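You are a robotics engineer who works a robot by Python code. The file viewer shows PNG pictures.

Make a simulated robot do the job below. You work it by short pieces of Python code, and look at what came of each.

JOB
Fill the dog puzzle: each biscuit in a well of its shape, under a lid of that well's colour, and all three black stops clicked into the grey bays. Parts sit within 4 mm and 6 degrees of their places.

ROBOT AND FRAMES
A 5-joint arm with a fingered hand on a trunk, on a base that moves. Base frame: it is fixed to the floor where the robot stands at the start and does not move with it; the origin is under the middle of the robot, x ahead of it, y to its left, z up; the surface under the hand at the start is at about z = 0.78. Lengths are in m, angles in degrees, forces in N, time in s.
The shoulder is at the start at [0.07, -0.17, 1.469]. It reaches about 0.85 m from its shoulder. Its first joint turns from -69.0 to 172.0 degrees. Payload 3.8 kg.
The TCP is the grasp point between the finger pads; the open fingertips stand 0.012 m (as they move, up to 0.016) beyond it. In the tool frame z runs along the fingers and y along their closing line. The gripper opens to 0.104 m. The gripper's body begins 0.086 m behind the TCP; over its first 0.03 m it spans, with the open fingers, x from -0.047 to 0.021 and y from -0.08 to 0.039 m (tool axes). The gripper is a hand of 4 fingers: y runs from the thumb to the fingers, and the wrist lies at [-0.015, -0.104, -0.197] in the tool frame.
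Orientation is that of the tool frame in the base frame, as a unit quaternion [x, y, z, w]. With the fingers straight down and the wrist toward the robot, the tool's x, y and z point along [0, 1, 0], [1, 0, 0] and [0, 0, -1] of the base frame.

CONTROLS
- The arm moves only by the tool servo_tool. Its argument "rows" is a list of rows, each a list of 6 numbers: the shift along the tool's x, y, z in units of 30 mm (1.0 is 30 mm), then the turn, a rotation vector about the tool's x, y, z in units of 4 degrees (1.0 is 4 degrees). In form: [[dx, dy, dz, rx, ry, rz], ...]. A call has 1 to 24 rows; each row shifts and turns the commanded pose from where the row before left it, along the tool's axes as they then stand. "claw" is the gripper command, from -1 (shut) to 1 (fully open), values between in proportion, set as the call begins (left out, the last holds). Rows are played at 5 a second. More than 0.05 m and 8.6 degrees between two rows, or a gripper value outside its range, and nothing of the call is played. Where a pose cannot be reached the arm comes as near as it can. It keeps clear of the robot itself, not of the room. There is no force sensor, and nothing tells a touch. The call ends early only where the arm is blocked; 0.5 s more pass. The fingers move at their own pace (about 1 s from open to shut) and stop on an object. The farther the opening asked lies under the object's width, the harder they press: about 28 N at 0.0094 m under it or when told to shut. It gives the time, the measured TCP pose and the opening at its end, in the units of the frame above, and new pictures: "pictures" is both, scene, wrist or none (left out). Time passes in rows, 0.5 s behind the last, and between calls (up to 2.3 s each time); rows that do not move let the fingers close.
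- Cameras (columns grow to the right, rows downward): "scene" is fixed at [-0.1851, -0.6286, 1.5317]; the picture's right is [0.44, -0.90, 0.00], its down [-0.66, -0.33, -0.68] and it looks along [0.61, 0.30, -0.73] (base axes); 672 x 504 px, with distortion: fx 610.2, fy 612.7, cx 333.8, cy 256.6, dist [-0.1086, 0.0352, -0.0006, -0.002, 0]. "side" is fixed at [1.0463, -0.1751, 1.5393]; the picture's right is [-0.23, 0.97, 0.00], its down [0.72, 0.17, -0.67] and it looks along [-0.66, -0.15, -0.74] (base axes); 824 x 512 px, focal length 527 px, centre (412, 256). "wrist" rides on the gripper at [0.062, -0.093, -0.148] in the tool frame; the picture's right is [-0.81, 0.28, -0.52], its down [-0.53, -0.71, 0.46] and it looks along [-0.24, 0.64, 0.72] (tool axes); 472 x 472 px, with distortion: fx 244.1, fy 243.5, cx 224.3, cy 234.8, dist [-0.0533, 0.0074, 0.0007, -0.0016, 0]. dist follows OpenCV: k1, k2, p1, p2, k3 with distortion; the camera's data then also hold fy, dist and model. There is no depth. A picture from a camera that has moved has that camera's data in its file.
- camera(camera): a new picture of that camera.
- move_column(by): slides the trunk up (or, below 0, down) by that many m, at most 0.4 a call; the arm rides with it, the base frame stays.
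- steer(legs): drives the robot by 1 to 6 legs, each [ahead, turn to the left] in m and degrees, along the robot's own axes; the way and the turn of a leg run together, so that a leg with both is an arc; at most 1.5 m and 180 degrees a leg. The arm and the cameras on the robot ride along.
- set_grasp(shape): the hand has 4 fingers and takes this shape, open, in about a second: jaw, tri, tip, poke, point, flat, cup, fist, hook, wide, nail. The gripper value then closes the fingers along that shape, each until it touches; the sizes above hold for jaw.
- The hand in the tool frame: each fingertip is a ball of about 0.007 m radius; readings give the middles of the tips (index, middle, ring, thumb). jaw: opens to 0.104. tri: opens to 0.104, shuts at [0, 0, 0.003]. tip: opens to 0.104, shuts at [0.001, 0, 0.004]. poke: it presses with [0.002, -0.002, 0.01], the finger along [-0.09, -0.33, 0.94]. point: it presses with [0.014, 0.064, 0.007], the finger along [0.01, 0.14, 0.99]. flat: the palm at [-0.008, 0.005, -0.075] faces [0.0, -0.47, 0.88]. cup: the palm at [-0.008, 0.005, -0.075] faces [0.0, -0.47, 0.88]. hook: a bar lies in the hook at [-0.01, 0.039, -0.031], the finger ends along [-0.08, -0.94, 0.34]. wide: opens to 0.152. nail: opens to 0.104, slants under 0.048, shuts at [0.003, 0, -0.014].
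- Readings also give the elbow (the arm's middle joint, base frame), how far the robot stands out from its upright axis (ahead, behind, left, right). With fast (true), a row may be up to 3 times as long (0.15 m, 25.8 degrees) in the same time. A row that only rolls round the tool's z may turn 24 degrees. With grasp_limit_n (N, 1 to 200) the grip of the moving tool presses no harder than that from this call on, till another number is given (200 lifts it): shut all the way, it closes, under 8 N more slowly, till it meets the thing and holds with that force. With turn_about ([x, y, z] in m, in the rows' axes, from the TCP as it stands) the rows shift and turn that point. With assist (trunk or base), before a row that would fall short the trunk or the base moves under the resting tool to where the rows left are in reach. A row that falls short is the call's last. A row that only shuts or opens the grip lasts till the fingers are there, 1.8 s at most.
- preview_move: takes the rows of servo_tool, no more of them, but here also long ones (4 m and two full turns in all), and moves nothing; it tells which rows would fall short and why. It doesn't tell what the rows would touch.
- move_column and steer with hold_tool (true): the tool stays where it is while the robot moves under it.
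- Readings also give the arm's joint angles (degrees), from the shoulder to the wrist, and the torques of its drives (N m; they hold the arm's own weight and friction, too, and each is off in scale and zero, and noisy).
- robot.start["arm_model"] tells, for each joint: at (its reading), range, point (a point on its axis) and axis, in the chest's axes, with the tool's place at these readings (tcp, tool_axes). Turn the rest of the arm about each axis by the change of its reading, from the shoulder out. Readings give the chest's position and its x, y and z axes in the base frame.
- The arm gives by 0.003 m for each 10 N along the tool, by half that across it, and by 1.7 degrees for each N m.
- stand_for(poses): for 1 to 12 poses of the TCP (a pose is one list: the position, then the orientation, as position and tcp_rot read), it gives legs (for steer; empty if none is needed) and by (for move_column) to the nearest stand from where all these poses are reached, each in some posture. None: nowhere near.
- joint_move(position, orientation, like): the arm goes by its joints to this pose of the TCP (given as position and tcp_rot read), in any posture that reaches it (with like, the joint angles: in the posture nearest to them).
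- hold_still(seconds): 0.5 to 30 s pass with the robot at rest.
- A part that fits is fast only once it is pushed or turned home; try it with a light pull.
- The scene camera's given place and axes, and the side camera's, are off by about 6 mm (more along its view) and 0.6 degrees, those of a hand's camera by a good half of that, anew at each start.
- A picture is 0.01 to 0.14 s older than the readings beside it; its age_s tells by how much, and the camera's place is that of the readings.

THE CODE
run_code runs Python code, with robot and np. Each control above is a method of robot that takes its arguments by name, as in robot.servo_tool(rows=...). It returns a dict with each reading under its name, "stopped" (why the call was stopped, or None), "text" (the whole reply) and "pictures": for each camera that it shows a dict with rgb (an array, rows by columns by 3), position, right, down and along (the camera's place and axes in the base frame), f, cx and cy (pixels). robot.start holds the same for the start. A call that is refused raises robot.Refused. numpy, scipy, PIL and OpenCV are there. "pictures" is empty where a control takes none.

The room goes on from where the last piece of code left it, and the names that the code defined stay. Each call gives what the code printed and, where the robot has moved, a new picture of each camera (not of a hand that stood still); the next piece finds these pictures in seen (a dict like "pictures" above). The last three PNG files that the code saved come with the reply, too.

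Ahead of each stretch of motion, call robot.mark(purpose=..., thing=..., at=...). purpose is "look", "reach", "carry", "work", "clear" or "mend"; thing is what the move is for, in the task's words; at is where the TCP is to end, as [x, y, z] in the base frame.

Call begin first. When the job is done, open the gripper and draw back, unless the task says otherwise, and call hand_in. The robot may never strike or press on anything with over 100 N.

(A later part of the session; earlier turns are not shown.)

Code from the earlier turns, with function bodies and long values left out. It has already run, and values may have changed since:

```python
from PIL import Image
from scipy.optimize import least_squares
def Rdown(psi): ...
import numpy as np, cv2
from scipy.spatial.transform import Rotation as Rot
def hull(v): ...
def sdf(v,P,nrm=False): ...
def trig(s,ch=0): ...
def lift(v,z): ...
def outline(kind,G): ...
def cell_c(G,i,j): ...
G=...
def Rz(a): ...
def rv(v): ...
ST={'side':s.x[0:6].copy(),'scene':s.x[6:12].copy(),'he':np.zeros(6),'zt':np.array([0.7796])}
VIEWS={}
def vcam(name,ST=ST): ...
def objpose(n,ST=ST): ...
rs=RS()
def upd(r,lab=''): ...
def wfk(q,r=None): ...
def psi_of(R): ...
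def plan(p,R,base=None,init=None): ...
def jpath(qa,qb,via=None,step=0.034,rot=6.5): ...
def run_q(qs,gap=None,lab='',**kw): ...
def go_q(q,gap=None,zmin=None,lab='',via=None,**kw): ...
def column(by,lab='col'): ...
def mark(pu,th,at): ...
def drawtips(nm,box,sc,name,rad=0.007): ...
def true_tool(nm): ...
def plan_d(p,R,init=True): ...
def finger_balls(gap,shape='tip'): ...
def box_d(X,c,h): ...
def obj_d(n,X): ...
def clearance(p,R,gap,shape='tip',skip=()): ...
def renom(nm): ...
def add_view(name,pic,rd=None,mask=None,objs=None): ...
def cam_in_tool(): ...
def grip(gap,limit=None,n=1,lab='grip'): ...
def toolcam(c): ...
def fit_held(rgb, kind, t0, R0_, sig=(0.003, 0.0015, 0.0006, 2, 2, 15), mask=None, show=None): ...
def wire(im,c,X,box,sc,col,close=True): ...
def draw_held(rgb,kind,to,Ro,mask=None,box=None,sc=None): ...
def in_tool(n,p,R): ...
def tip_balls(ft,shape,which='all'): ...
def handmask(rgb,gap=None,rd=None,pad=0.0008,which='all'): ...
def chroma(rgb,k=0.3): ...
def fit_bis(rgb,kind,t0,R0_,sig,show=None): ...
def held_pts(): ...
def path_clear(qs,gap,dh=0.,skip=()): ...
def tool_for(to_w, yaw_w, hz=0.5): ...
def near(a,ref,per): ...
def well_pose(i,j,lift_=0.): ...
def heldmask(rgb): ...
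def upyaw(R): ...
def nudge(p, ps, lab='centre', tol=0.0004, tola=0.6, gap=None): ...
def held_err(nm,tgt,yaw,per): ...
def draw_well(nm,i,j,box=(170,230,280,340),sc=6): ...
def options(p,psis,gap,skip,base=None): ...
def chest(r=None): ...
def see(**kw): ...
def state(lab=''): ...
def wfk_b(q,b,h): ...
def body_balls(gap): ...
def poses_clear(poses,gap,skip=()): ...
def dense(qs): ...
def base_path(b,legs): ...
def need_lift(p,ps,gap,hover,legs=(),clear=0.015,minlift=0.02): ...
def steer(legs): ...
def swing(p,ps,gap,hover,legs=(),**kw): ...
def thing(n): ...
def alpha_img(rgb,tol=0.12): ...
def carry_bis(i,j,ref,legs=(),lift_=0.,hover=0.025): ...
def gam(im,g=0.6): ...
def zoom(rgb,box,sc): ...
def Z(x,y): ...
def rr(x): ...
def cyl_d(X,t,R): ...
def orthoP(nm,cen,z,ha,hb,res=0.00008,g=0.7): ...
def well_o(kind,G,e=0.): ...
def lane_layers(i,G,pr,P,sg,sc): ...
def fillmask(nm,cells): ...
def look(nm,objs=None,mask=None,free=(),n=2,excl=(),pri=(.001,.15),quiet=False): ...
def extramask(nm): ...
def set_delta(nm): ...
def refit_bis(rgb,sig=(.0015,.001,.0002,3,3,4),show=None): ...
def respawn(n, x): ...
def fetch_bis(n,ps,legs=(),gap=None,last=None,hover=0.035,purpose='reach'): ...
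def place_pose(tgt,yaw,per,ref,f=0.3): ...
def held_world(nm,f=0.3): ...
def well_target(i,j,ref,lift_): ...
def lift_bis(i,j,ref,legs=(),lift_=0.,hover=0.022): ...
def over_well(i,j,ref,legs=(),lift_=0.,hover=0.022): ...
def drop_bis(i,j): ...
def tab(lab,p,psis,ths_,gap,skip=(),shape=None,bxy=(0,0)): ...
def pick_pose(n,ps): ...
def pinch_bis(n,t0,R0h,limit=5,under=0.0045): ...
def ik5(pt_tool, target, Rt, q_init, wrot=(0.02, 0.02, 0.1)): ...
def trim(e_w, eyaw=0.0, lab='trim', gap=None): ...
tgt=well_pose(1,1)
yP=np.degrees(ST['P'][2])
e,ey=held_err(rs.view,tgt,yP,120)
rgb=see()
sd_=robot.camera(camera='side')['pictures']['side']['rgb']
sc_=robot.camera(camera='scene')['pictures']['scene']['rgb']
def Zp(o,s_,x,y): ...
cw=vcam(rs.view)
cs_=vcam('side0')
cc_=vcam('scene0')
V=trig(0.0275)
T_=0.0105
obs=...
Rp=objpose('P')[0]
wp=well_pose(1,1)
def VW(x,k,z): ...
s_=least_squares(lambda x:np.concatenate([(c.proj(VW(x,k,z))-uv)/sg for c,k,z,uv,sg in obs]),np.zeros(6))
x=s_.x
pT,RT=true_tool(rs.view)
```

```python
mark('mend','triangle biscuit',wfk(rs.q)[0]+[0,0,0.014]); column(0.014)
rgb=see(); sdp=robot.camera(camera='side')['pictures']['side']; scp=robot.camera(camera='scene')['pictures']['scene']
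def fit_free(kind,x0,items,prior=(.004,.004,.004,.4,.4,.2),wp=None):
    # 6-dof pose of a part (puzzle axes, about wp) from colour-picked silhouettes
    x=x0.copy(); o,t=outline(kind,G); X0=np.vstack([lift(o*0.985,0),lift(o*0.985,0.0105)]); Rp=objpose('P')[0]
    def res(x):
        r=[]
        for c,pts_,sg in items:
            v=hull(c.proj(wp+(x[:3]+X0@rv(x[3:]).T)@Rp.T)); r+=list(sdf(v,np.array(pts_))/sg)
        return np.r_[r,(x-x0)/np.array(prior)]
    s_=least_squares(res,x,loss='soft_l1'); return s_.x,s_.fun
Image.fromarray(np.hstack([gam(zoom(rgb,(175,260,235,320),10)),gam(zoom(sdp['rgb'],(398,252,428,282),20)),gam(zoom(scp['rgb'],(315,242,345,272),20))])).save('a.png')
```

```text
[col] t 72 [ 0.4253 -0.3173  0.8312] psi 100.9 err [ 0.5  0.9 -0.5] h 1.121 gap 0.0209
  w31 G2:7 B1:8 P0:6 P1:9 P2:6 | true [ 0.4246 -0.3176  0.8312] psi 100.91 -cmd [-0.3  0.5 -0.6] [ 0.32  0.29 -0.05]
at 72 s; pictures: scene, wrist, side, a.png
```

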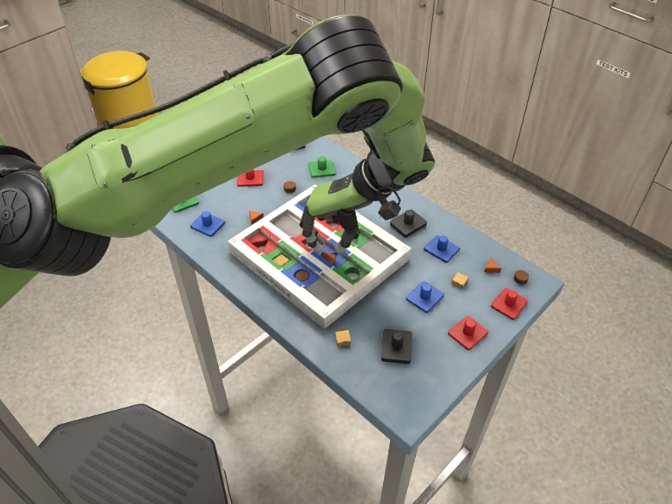

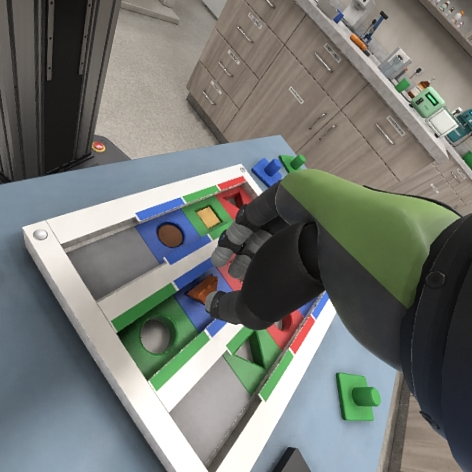

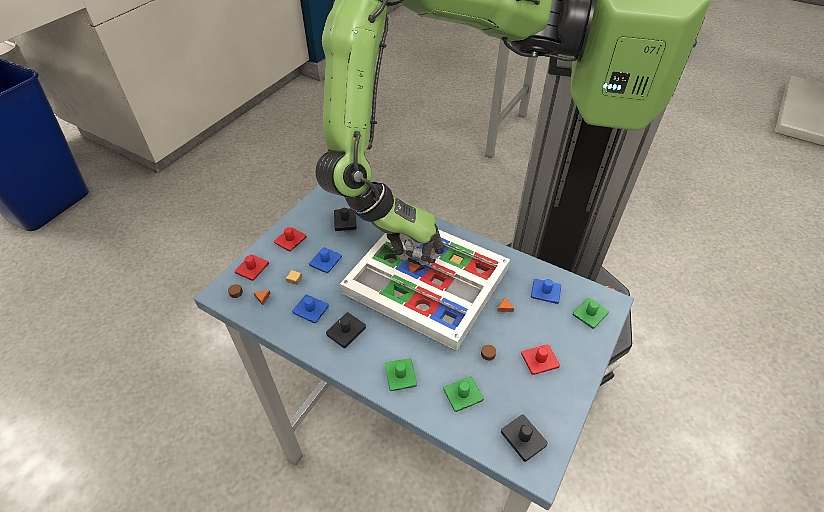

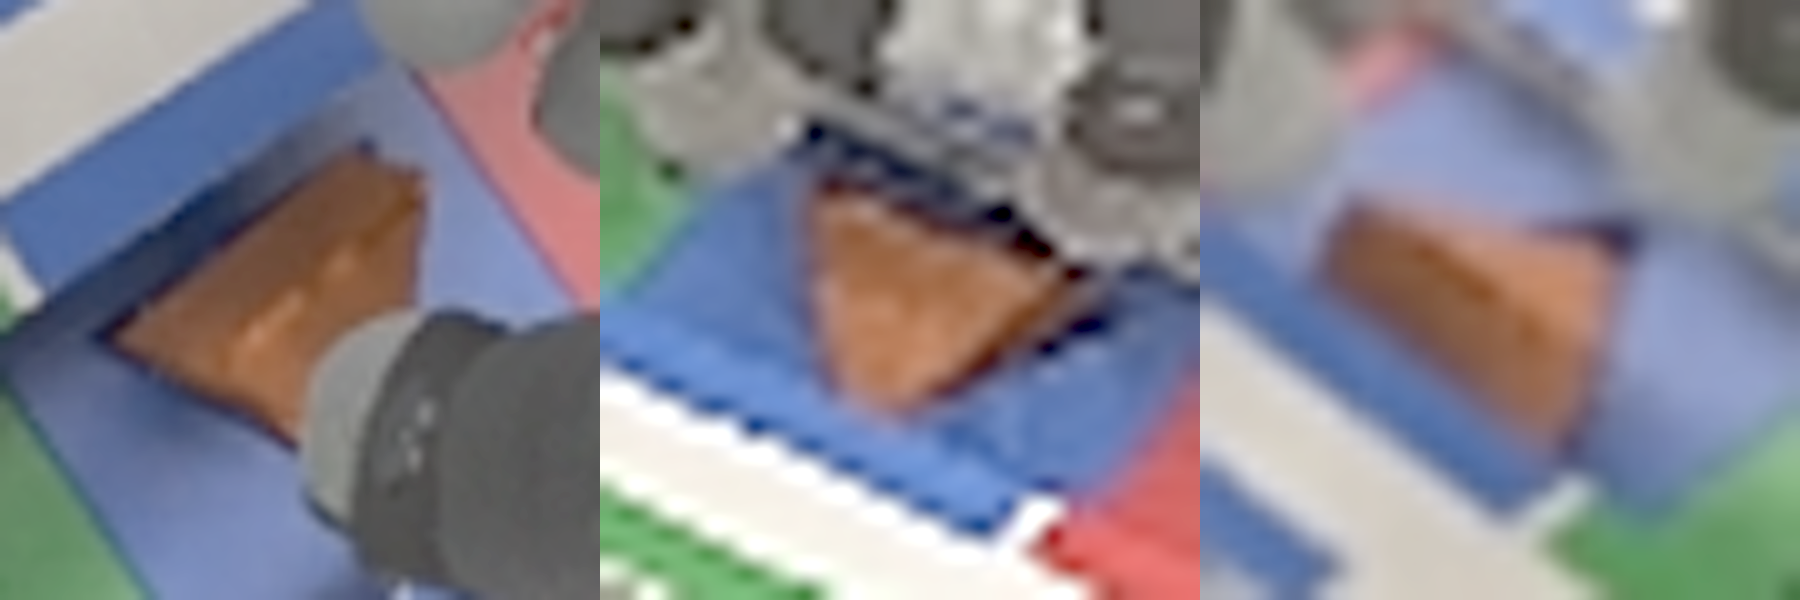

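```python
cw=vcam(rs.view)
obs=[(cw,2,0,Zp((175,260),10,115,342),.5),(cw,1,0,Zp((175,260),10,352,152),.7),(cw,1,T_,Zp((175,260),10,428,176),.5),(cw,2,T_,Zp((175,260),10,225,375),1.),
(cs_,2,T_,Zp((398,252),20,213,188),.6),(cs_,1,T_,Zp((398,252),20,470,275),.7),(cs_,0,T_,Zp((398,252),20,290,420),1.2),
(cc_,1,T_,Zp((315,242),20,155,200),.6),(cc_,0,T_,Zp((315,242),20,430,240),.8),(cc_,2,0,Zp((315,242),20,345,460),.7),(cc_,1,0,Zp((315,242),20,118,268),.7)]
s_=least_squares(lambda x:np.concatenate([(c.proj(VW(x,k,z))-uv)/sg for c,k,z,uv,sg in obs]),np.zeros(6)); x=s_.x
print(np.round(s_.fun,1),np.round(x[:3]*1000,1),np.degrees(x[3:]))
for z in (0,T_): print([np.round(Rp.T@(VW(x,k,z)-wp)*1000,1) for k in range(3)])
ps=psi_of(true_tool(rs.view)[1]); Rt=Rp.T@Rdown(ps)
for c_ in ([0.002,0.0],[0.003,0.001],[0.004,0.002]):
    print(c_,[np.round((np.r_[c_,0]+Rt@f_)[:2]*1000,1) for f_ in ([0.0086,0.006,0],[-0.0086,0.006,0],[0,-0.008,0])],clearance(wp+Rp@np.r_[c_,0.0125],ps,0.0,'tri'))
```

```text
[ 1.1  0.1 -0.7  0.3  1.1 -0.2 -1.8 -0.3 -1.  -0.8 -0.1 -0.4 -2.   1.9 -0.3 -0.9 -0.5  0.3  0.2  0.7 -1.2  1.9] [-2.   0.1 -4. ] [ 2.8827 32.6494  4.6444]
[array([ 11.3,   1.5, -12.6]), array([-9.5, 13. ,  1.2]), array([ -7.8, -14.3,  -0.7])]
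[array([17. ,  1.2, -3.7]), array([-3.8, 12.8, 10. ]), array([ -2.1, -14.6,   8.1])]
[0.002, 0.0] [array([-8.4,  1.1]), array([6.6, 9.4]), array([ 5.9, -7. ])] [(-2.8, 'P'), (127.0, 'B3')]
[0.003, 0.001] [array([-7.4,  2.1]), array([ 7.6, 10.4]), array([ 6.9, -6. ])] [(-1.9, 'P'), (127.9, 'B3')]
[0.004, 0.002] [array([-6.4,  3.1]), array([ 8.6, 11.4]), array([ 7.9, -5. ])] [(-1.1, 'P'), (128.8, 'B3')]
at 72 s; pictures: none, as the robot has not moved
```

```python
p=wp+Rp@np.array([0.0068,0.0,0.011+0.003]); print(clearance(p,ps,0.0,'tri'))
mark('mend','triangle biscuit',p)
column(nudge(p,ps,gap=0.001)); print(rs.r['fingertips'])
rgb=see(); sdp=robot.camera(camera='side')['pictures']['side']; scp=robot.camera(camera='scene')['pictures']['scene']
Image.fromarray(np.hstack([gam(zoom(rgb,(175,255,235,315),8)),gam(zoom(sdp['rgb'],(398,252,428,282),16)),gam(zoom(scp['rgb'],(315,242,345,272),16))])).save('a.png')
```

```text
[(2.1, 'P'), (127.3, 'B3')]
correction mm [ 5.89 -1.25] deg -0.00
[centre] t 73 [ 0.4311 -0.3199  0.8383] psi 101.0 err [ 0.4 -0.4 -1.2] h 1.121 gap 0.0015
[col] t 74 [ 0.4309 -0.318   0.817 ] psi 101.1 err [0.2 1.5 3.5] h 1.095 gap 0.0001
[[0.009, 0.0018, 0.0026], [-0.0087, 0.0023, 0.0037], [-0.0252, -0.0066, -0.0601], [0.0002, -0.004, 0.0033]]
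  w32 G2:7 G3:9 B1:9 P0:7 P1:8 P2:6 | true [ 0.4303 -0.3183  0.8182] psi 100.97 -cmd [-0.4  1.2  4.6] [0.25 0.37 0.02]
at 75 s; pictures: scene, wrist, side, a.png
```

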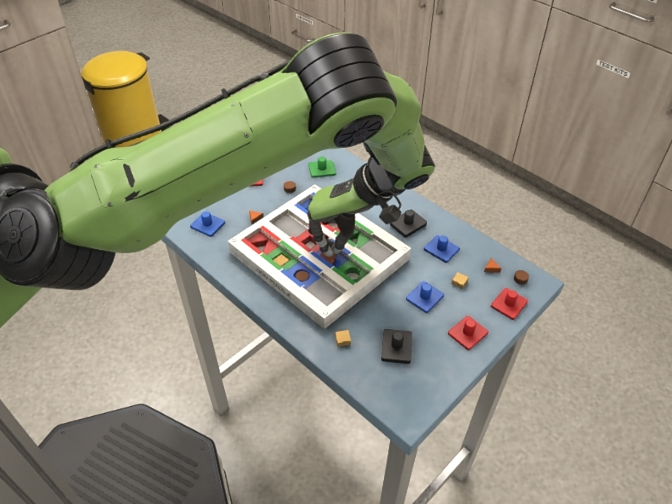

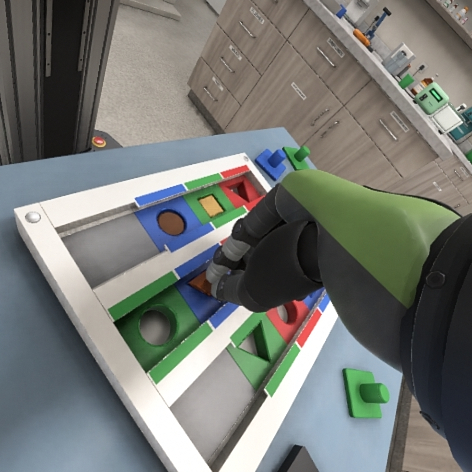

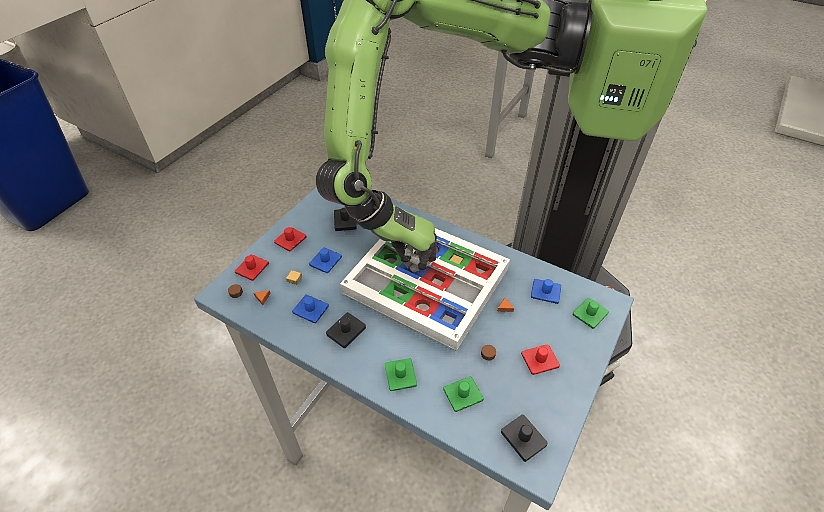

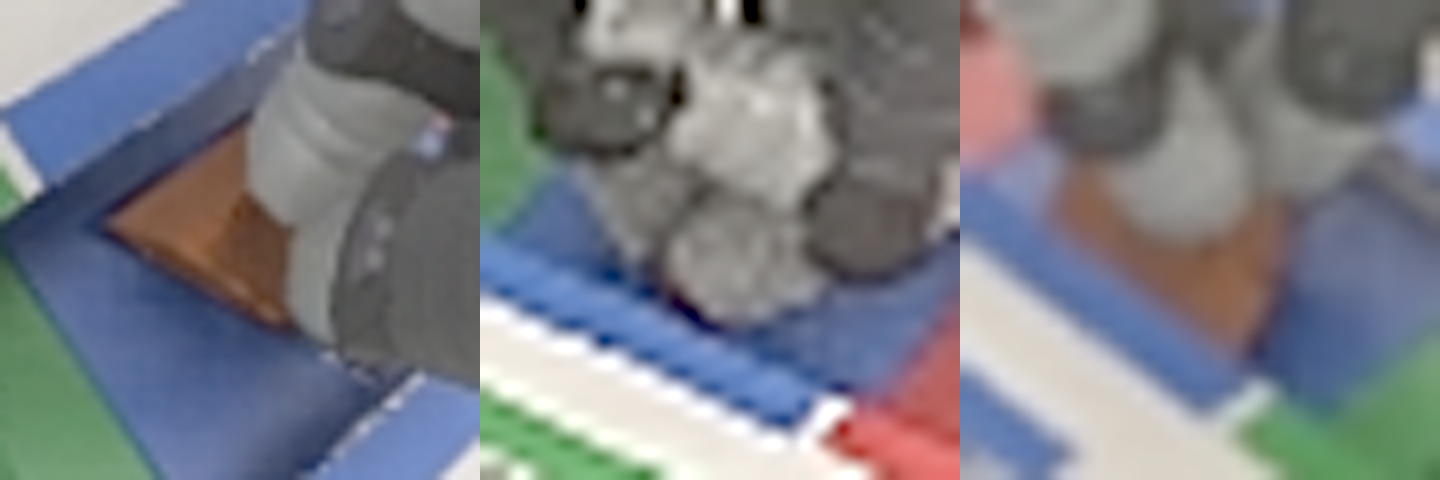

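```python
def glide(shift,n=5,lab='glide',pt=np.zeros(3),**kw):
    p,R=wfk(rs.q); qs=[rs.q.copy()]
    for k in range(1,n+1): qs.append(ik5(pt,p+R@pt+np.array(shift)*k/n,R,qs[-1])[0])
    print('lean',np.round(np.degrees(Rot.from_matrix(R.T@wfk(qs[-1])[1]).as_rotvec()),2)); run_q(qs,lab=lab,**kw)
mark('mend','triangle biscuit',wfk(rs.q)[0]+Rp@[-0.005,0,0.002])
glide(Rp@[-0.005,0,0.002]); print(rs.r['fingertips'])
def tripic(i,j,name='a.png'):
    rgb=see(); ims=[]
    for pic,c,hw,sc in ((rgb,vcam(rs.view),30,8),(robot.camera(camera='side')['pictures']['side']['rgb'],cs_,15,16),(robot.camera(camera='scene')['pictures']['scene']['rgb'],cc_,15,16)):
        u,v=np.round(c.proj(well_pose(i,j))).astype(int); ims.append(gam(zoom(pic,(u-hw,v-hw,u+hw,v+hw),sc)))
    Image.fromarray(np.hstack(ims)).save(name)
tripic(1,1)
```

```text
lean [-1.25  0.48 -0.  ]
[glide] t 76 [ 0.4247 -0.3187  0.8143] psi 101.1 err [-1.2 -0.7 -1.2] h 1.095 gap 0.0001
[[0.0077, 0.0028, 0.0042], [-0.0087, 0.0023, 0.0037], [-0.0254, -0.0052, -0.0637], [0.0002, -0.004, 0.0033]]
  w33 G2:10 G3:11 B1:10 P0:7 P1:9 P2:8 | true [ 0.4254 -0.3183  0.8154] psi 100.88 -cmd [-0.5 -0.3 -0.1] [-0.07  0.08 -0.06]
at 76 s; pictures: scene, wrist, side, a.png
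```

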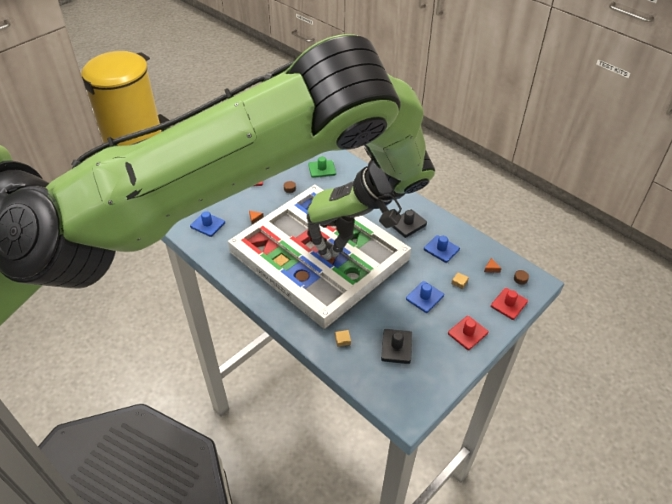

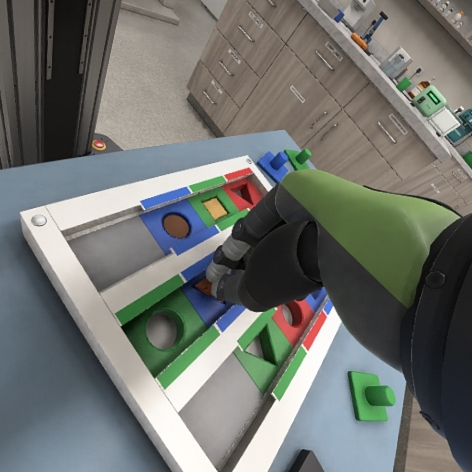

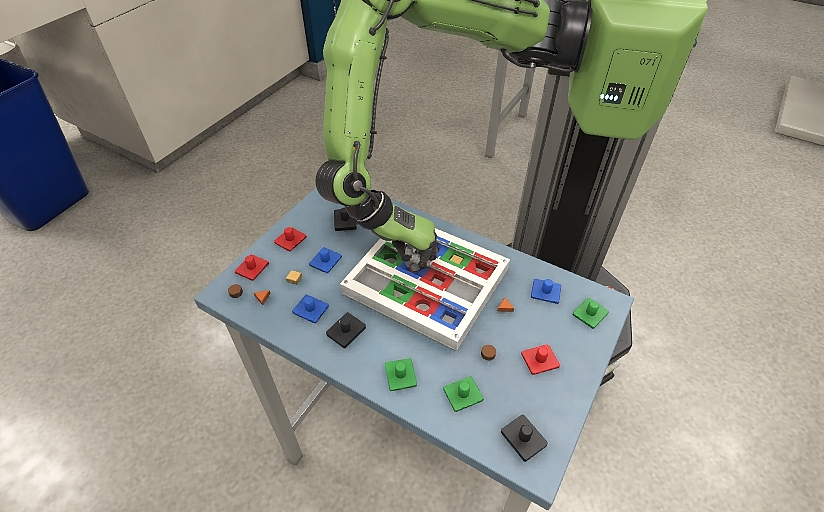

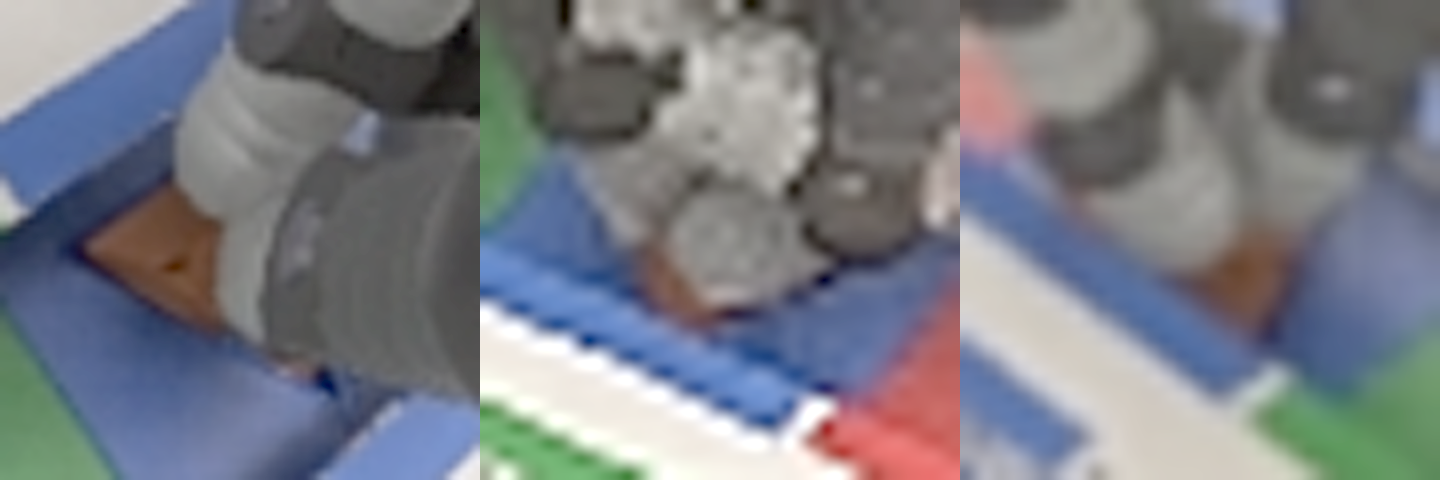

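```python
mark('clear','triangle biscuit',wfk(rs.q)[0]+[0,0,0.025]); column(0.025); tripic(1,1)
```

```text
[col] t 77 [ 0.4257 -0.3178  0.8411] psi 101.0 err [-0.2  0.1  0.6] h 1.120 gap 0.0001
  w34 G2:6 B1:9 P0:7 P1:8 P2:6 | true [ 0.4255 -0.3186  0.8409] psi 100.96 -cmd [-0.4 -0.6  0.3] [0.28 0.09 0.  ]
at 77 s; pictures: scene, wrist, side, a.png
```

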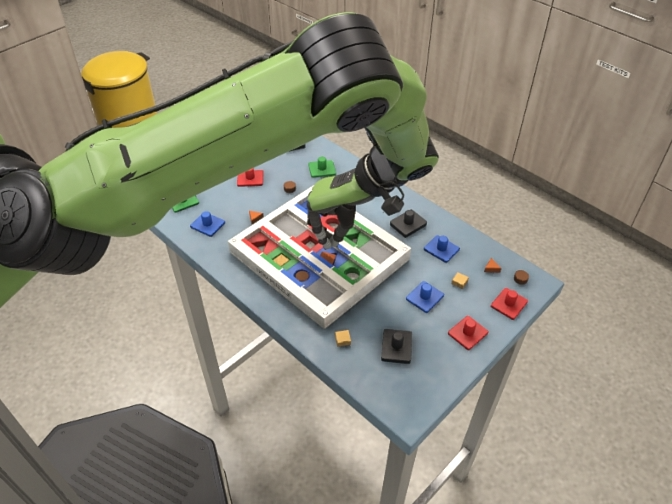

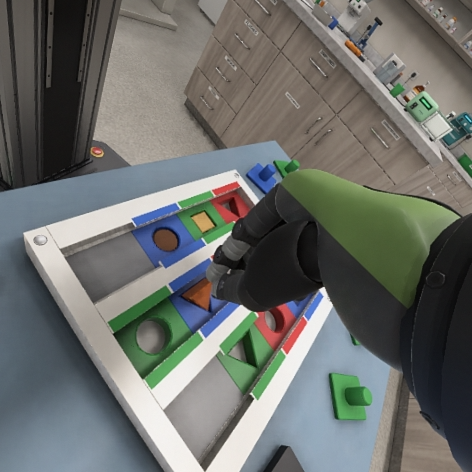

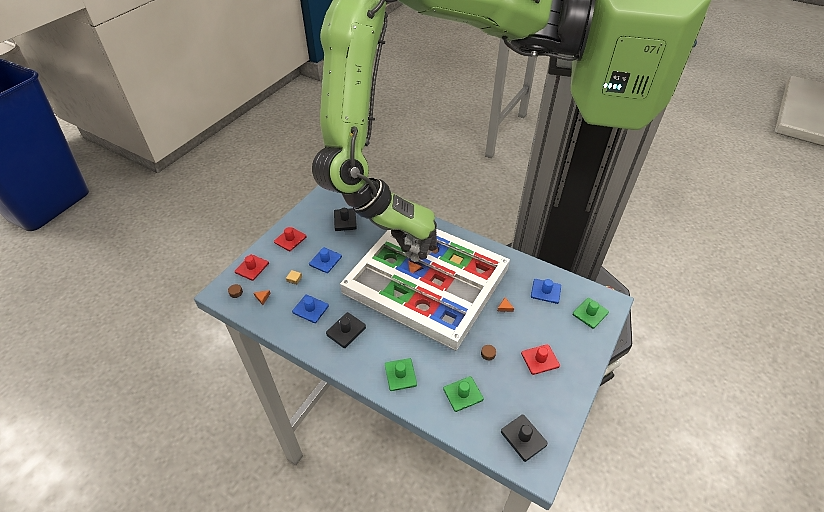

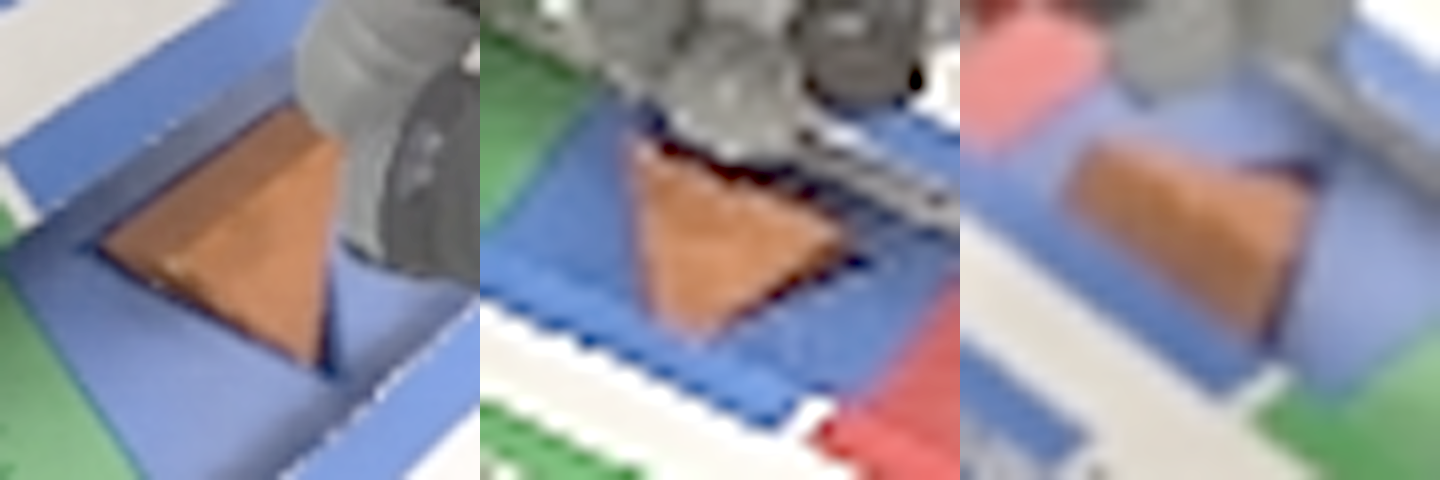

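```python
def org(c,hw,i=1,j=1): return np.round(c.proj(well_pose(i,j))).astype(int)-hw
cw=vcam(rs.view); ow,os_,oc=org(cw,30),org(cs_,15),org(cc_,15)
obs=[(cw,2,0,Zp(ow,8,100,246),.6),(cw,1,0,Zp(ow,8,292,101),.7),(cw,1,T_,Zp(ow,8,347,143),.6),(cw,2,T_,Zp(ow,8,170,270),.7),(cw,0,T_,Zp(ow,8,319,374),.6),
(cs_,2,T_,Zp(os_,16,150,136),.6),(cs_,1,T_,Zp(os_,16,378,238),.7),(cs_,0,T_,Zp(os_,16,210,352),1.2),
(cc_,1,T_,Zp(oc,16,140,132),.6),(cc_,0,T_,Zp(oc,16,362,180),.8),(cc_,2,0,Zp(oc,16,300,348),.7),(cc_,1,0,Zp(oc,16,100,190),.7)]
s_=least_squares(lambda x:np.concatenate([(c.proj(VW(x,k,z))-uv)/sg for c,k,z,uv,sg in obs]),np.zeros(6)); x=s_.x
print(np.round(s_.fun,1),np.round(x[:3]*1000,1),np.degrees(x[3:]))
for z in (0,T_): print([np.round(Rp.T@(VW(x,k,z)-wp)*1000,1) for k in range(3)])
pT,RT=true_tool('w33'); print([np.round(Rp.T@(pT+RT@np.array(f_)-wp)*1000,1) for f_ in VIEWS['w33']['rd']['fingertips']])
Image.fromarray(np.hstack([orthoP(rs.view,cell_c(G,1,1),G['top']-G['dF'],.022,.022),orthoP('w31',cell_c(G,1,1),G['top']-G['dF'],.022,.022)])).save('a.png')
```

```text
[ 1.  -0.2 -0.6  1.4  1.5 -2.7 -0.1  0.5 -0.3  0.7 -0.2  0.7 -2.  -1.3 -1.9  1.3  0.3 -0.4 -0.4  0.8 -1.3  0.9 -0.2  1.9] [-2.1  0.3 -4.1] [ 3.546  35.5999  1.9382]
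[array([ 10.8,   1.1, -13.3]), array([-8.8, 13.6,  1.5]), array([ -8.4, -13.8,  -0.4])]
[array([16.9,  0.6, -4.8]), array([-2.6, 13.1, 10. ]), array([ -2.3, -14.3,   8.1])]
[array([-6.4, -2.2, 11.9]), array([ 8.2,  5.3, 12.3]), array([27.3,  6.1, 79.5]), array([ 3.5, -4.5, 12.7])]
at 77 s; pictures: a.png
```

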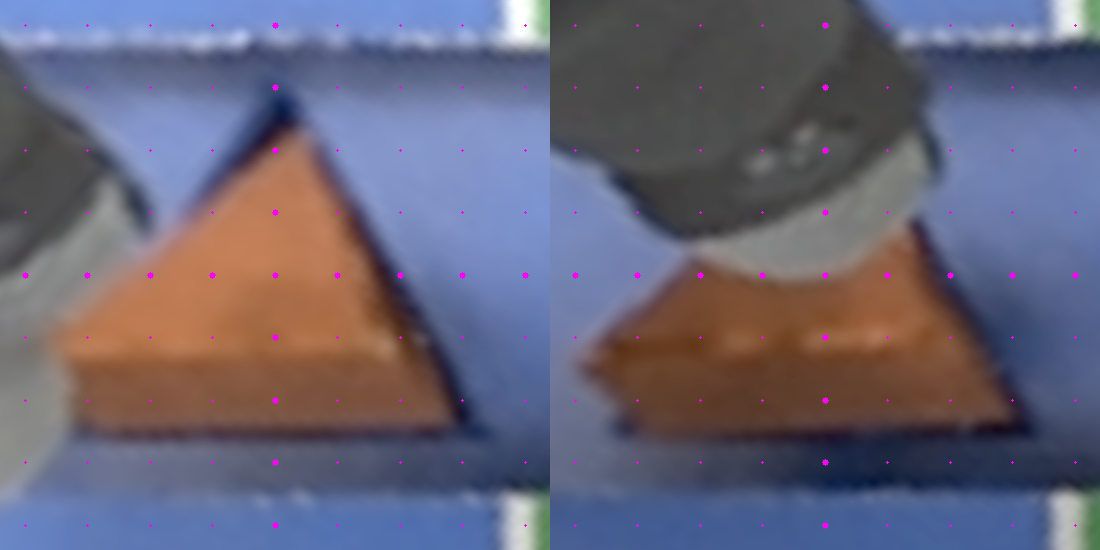

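```python
drawtips(rs.view,(190,235,270,315),7,'b.png')
ib=np.array([0.0085,0.0028,0.004])
def W3(a,b,z): return wp+Rp@np.array([a,b,z])/1000
def via_pts(pts_,pt,R,step=0.0015,**kw):
    qs=[rs.q.copy()]; p_,R_=wfk(rs.q); cur=p_+R_@pt
    for P_ in pts_:
        P_=P_-rs.dp; n=max(1,int(np.ceil(np.linalg.norm(P_-cur)/step)))
        for k in range(1,n+1): qs.append(ik5(pt,cur+(P_-cur)*k/n,R,qs[-1])[0])
        cur=P_
    print(len(qs),'lean',np.round(np.degrees(Rot.from_matrix(R.T@wfk(qs[-1])[1]).as_rotvec()),2)); run_q(qs,lab='path',**kw)
ps=101.; p=W3(0.2,0,12.8)-Rdown(ps)@ib
mark('mend','triangle biscuit',p)
column(nudge(p,ps)); dp_free=rs.dp.copy()
see(); pT,RT=true_tool(rs.view); print('index at',np.round(Rp.T@(pT+RT@ib-wp)*1000,1),rs.r['fingertips'][0])
drawtips(rs.view,(180,235,260,315),7,'a.png')
```

```text
correction mm [7.56 0.56] deg 0.04
[centre] t 78 [ 0.4337 -0.3176  0.8473] psi 101.1 err [ 0.2 -0.2 -0.5] h 1.120 gap 0.0001
[col] t 79 [ 0.4332 -0.3167  0.8172] psi 101.1 err [-0.3  0.7  1.4] h 1.088 gap 0.0001
  w35 G2:8 G3:10 B1:9 P0:8 P1:9 P2:7 | true [ 0.4333 -0.3171  0.8184] psi 100.96 -cmd [-0.2  0.3  2.6] [ 0.07  0.01 -0.04]
index at [ 0.2  1.  15. ] [0.0082, 0.0019, 0.0024]
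at 79 s; pictures: scene, wrist, side, b.png, a.png
```

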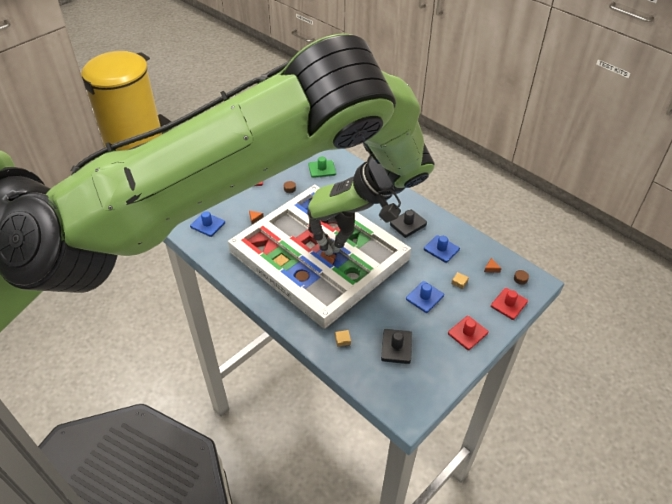

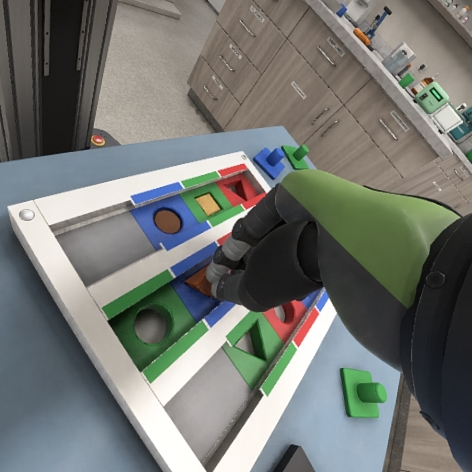

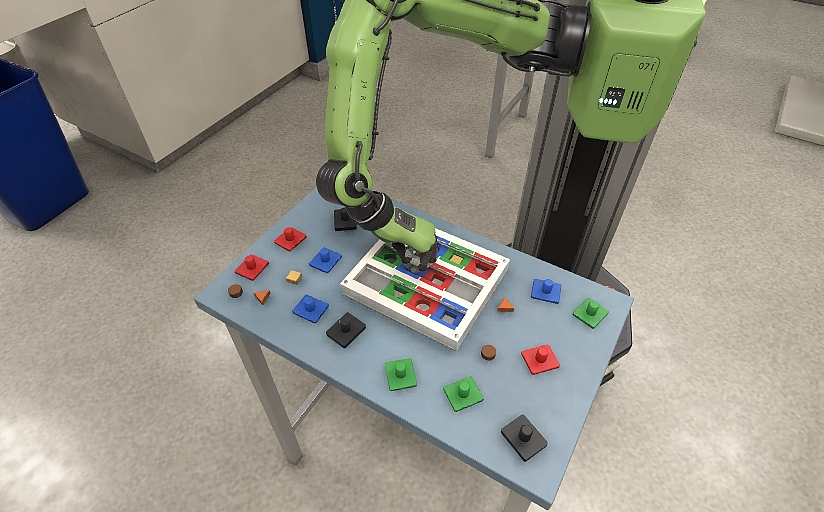

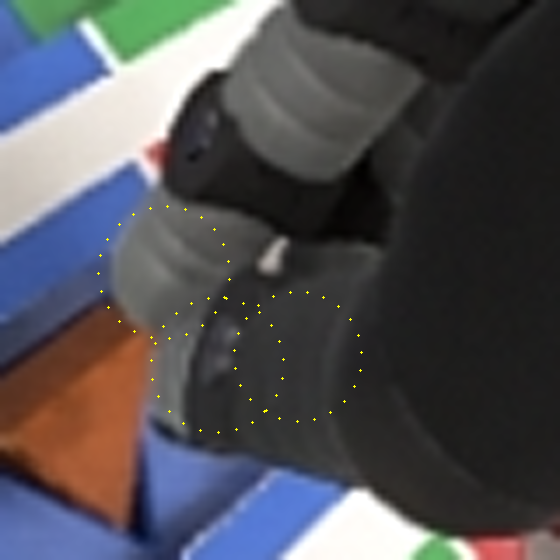

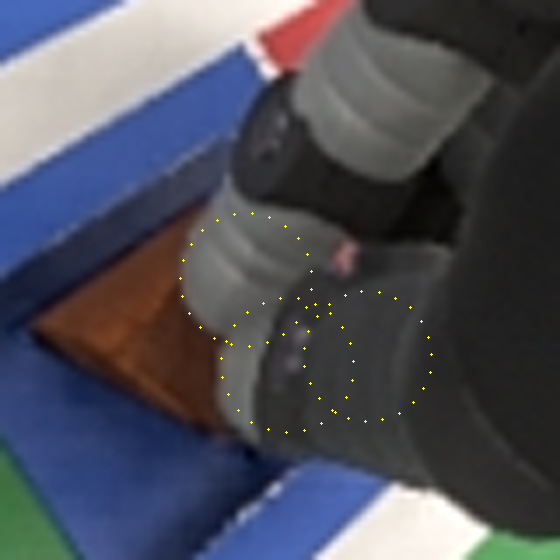

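```python
rs.dp=dp_free.copy()
mark('mend','triangle biscuit',W3(-5.5,1,10.5)-Rdown(ps)@ib)
via_pts([W3(-3.1,1,14.0),W3(-6.9,1,15.0),W3(-8.6,1,15.0)],ib,wfk(rs.q)[1],step=0.0012)
tripic(1,1); pT,RT=true_tool(rs.view); print('index at',np.round(Rp.T@(pT+RT@ib-wp)*1000,1),rs.r['fingertips'][0])
```

```text
11 lean [-1.79  0.8  -0.01]
[path] t 82 [ 0.4254 -0.3131  0.8177] psi 101.1 err [-0.1  0.7 -0.1] h 1.088 gap 0.0001
  w36 G2:8 B1:10 P0:7 P1:8 P2:6 | true [ 0.4259 -0.3139  0.8183] psi 100.96 -cmd [ 0.3 -0.1  0.5] [-0.13  0.2  -0.03]
index at [-8.   1.8 15.2] [0.0083, 0.0035, 0.0036]
at 82 s; pictures: scene, wrist, side, a.png
```

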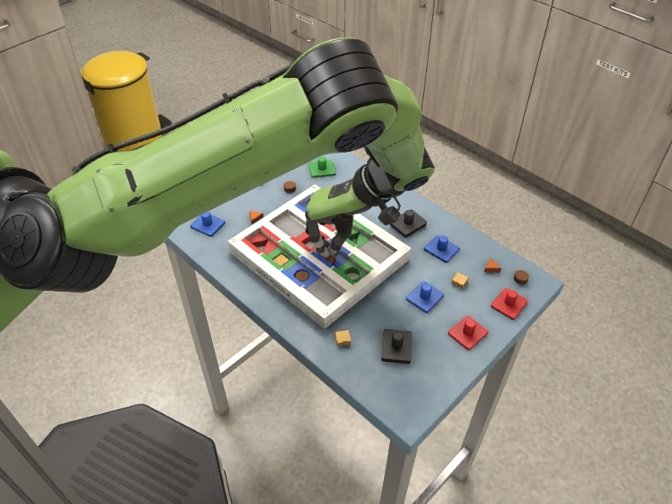

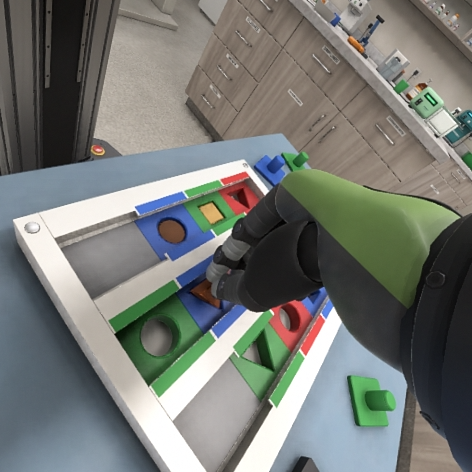

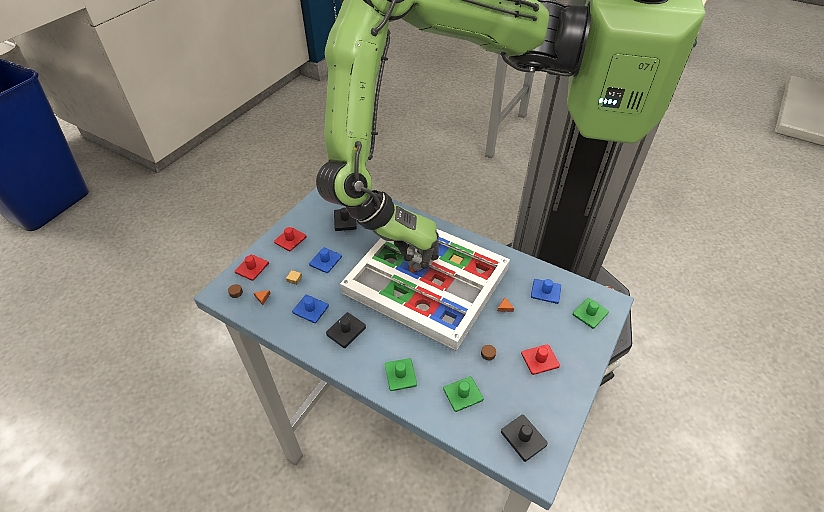

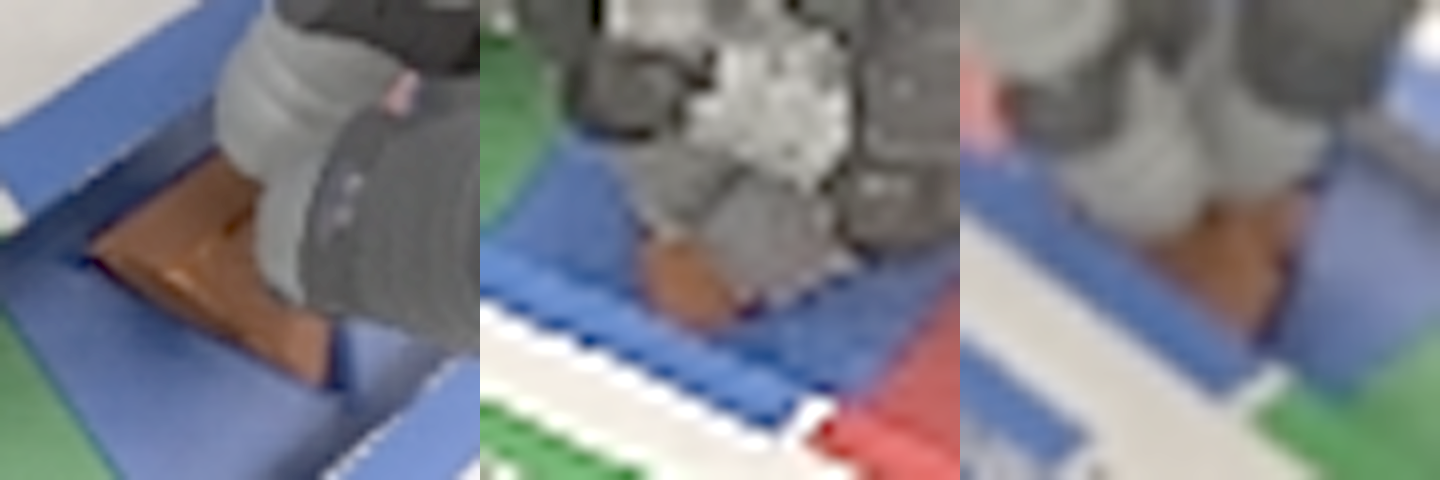

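```python
ib=np.array([0.0085,0.0135,0.004]); p=W3(2.0,3.0,12.3)-Rdown(ps)@ib
print(clearance(p+[0,0,0.002],ps,0.012,'tri'))
mark('mend','triangle biscuit',p)
column(0.004); rs.dp=dp_free.copy(); rs.dR=np.eye(3)
q,h=plan_d(p,ps); by=h-chest()[0][2]; go_q(q,gap=0.012,grasp_limit_n=200); print(rs.r['fingertips']); column(by)
see(); pT,RT=true_tool(rs.view); print('index at',np.round(Rp.T@(pT+RT@ib-wp)*1000,1),rs.r['fingertips'][0])
drawtips(rs.view,(180,235,260,315),6,'b.png')
rs.dp=dp_free.copy(); via_pts([W3(-2.5,3,13.8)],ib,wfk(rs.q)[1],step=0.0015)
tripic(1,1); pT,RT=true_tool(rs.view); print('index at',np.round(Rp.T@(pT+RT@ib-wp)*1000,1),rs.r['fingertips'][0])
```

```text
[(-2.2, 'P'), (115.9, 'K2')]
[col] t 83 [ 0.4263 -0.3148  0.8226] psi 101.0 err [ 0.8 -1.   0.8] h 1.092 gap 0.0001
[] t 84 [ 0.4389 -0.3259  0.8261] psi 101.0 err [ 0.7 -0.3  0.4] h 1.092 gap 0.0109
[[0.0089, 0.0127, 0.0033], [-0.0088, 0.013, 0.0036], [-0.0254, -0.007, -0.0563], [-0.0004, -0.0144, 0.0029]]
[col] t 85 [ 0.4405 -0.325   0.8199] psi 101.0 err [2.4 0.7 4.2] h 1.082 gap 0.0123
  w37 G2:7 G3:9 B1:8 P0:7 P1:8 P2:6 | true [ 0.44   -0.3251  0.8208] psi 100.88 -cmd [2.  0.6 5.1] [-0.29 -0.1  -0.1 ]
index at [ 3.9  4.8 17.4] [0.0089, 0.0127, 0.0033]
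5 lean [-0.95  0.38 -0.  ]
[path] t 86 [ 0.4372 -0.3244  0.8194] psi 101.0 err [ 3.2 -0.3  2.9] h 1.082 gap 0.0142
  w38 G2:7 G3:9 B1:9 P0:7 P1:8 P2:6 | true [ 0.4367 -0.3237  0.8208] psi 100.78 -cmd [2.7 0.4 4.3] [-0.46 -0.15 -0.22]
index at [ 0.3  5.1 17.6] [0.0078, 0.0109, 0.0024]
at 86 s; pictures: scene, wrist, side, b.png, a.png
```

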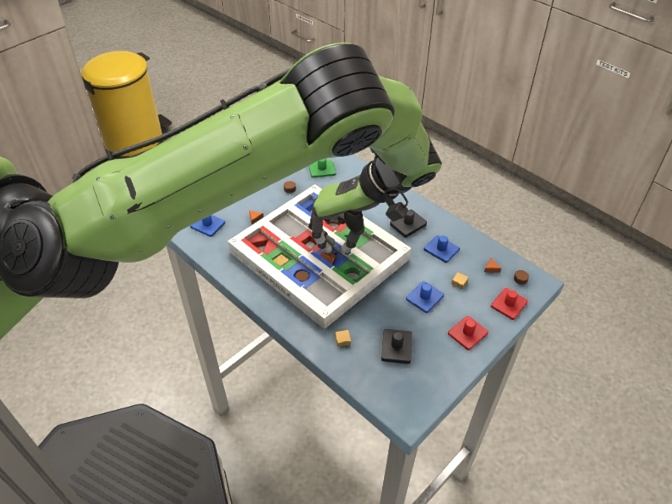

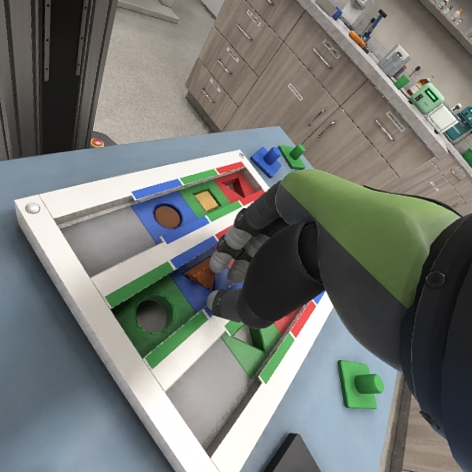

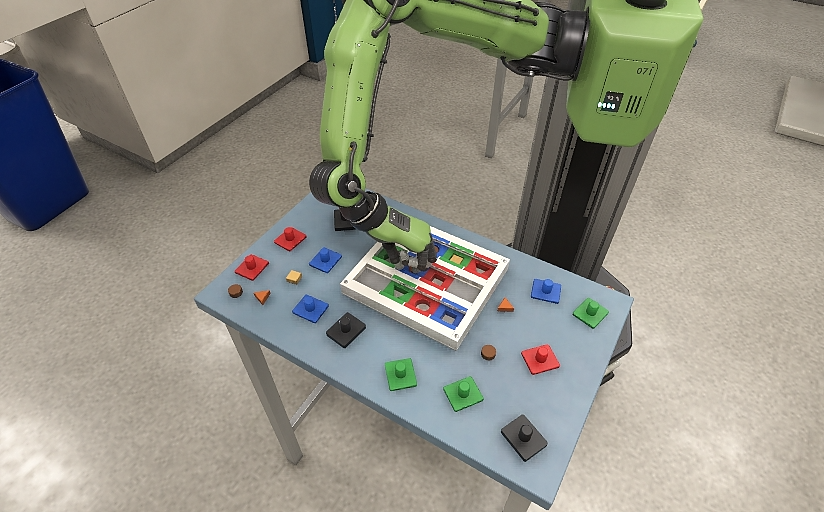

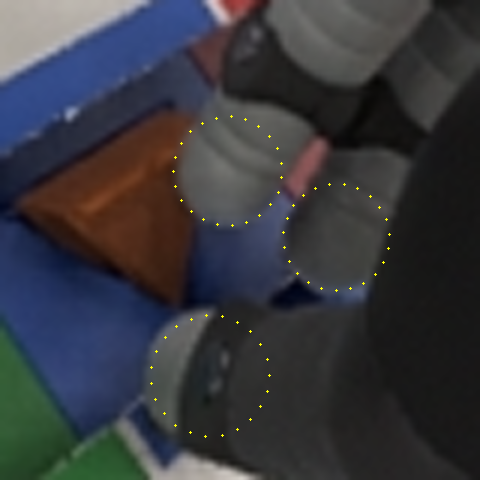

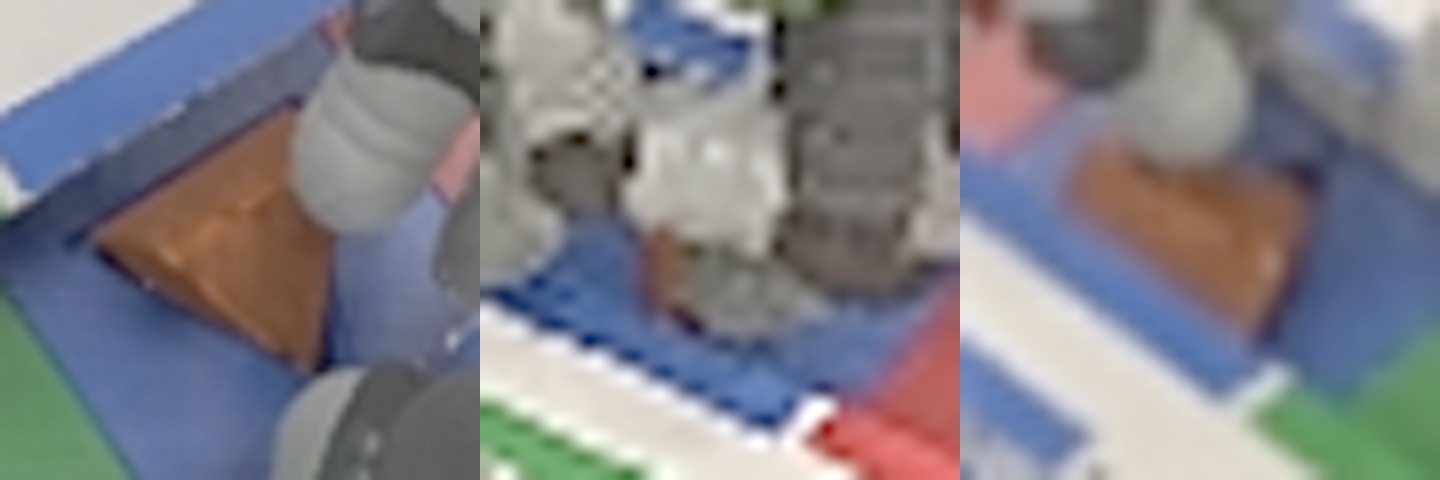

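```python
mark('mend','triangle biscuit',W3(1.5,0,17))
column(0.022)
r=upd(robot.set_grasp(shape='tip'),'shape')
ps=np.degrees(ST['P'][2])+90; ib=np.array([0.0003,0,0.0037]); p=W3(1.8,0,12.3)-Rdown(ps)@ib; print(clearance(p,ps,0.003,'tip'))
q,h=plan(p-rs.dp0,ps); qs=jpath(rs.q,q); print(h,chest()[0][2],[round(float(wfk(x)[0][2]),3) for x in qs])
```

```text
[col] t 87 [ 0.4341 -0.3242  0.8369] psi 101.0 err [ 0.  -0.1 -1.6] h 1.104 gap 0.0113
[(5.0, 'P'), (125.5, 'B3')]
1.1284341718458903 1.1037 [0.839, 0.835, 0.824, 0.813, 0.802, 0.795, 0.791, 0.79]
at 88 s; pictures: scene, wrist, side
```

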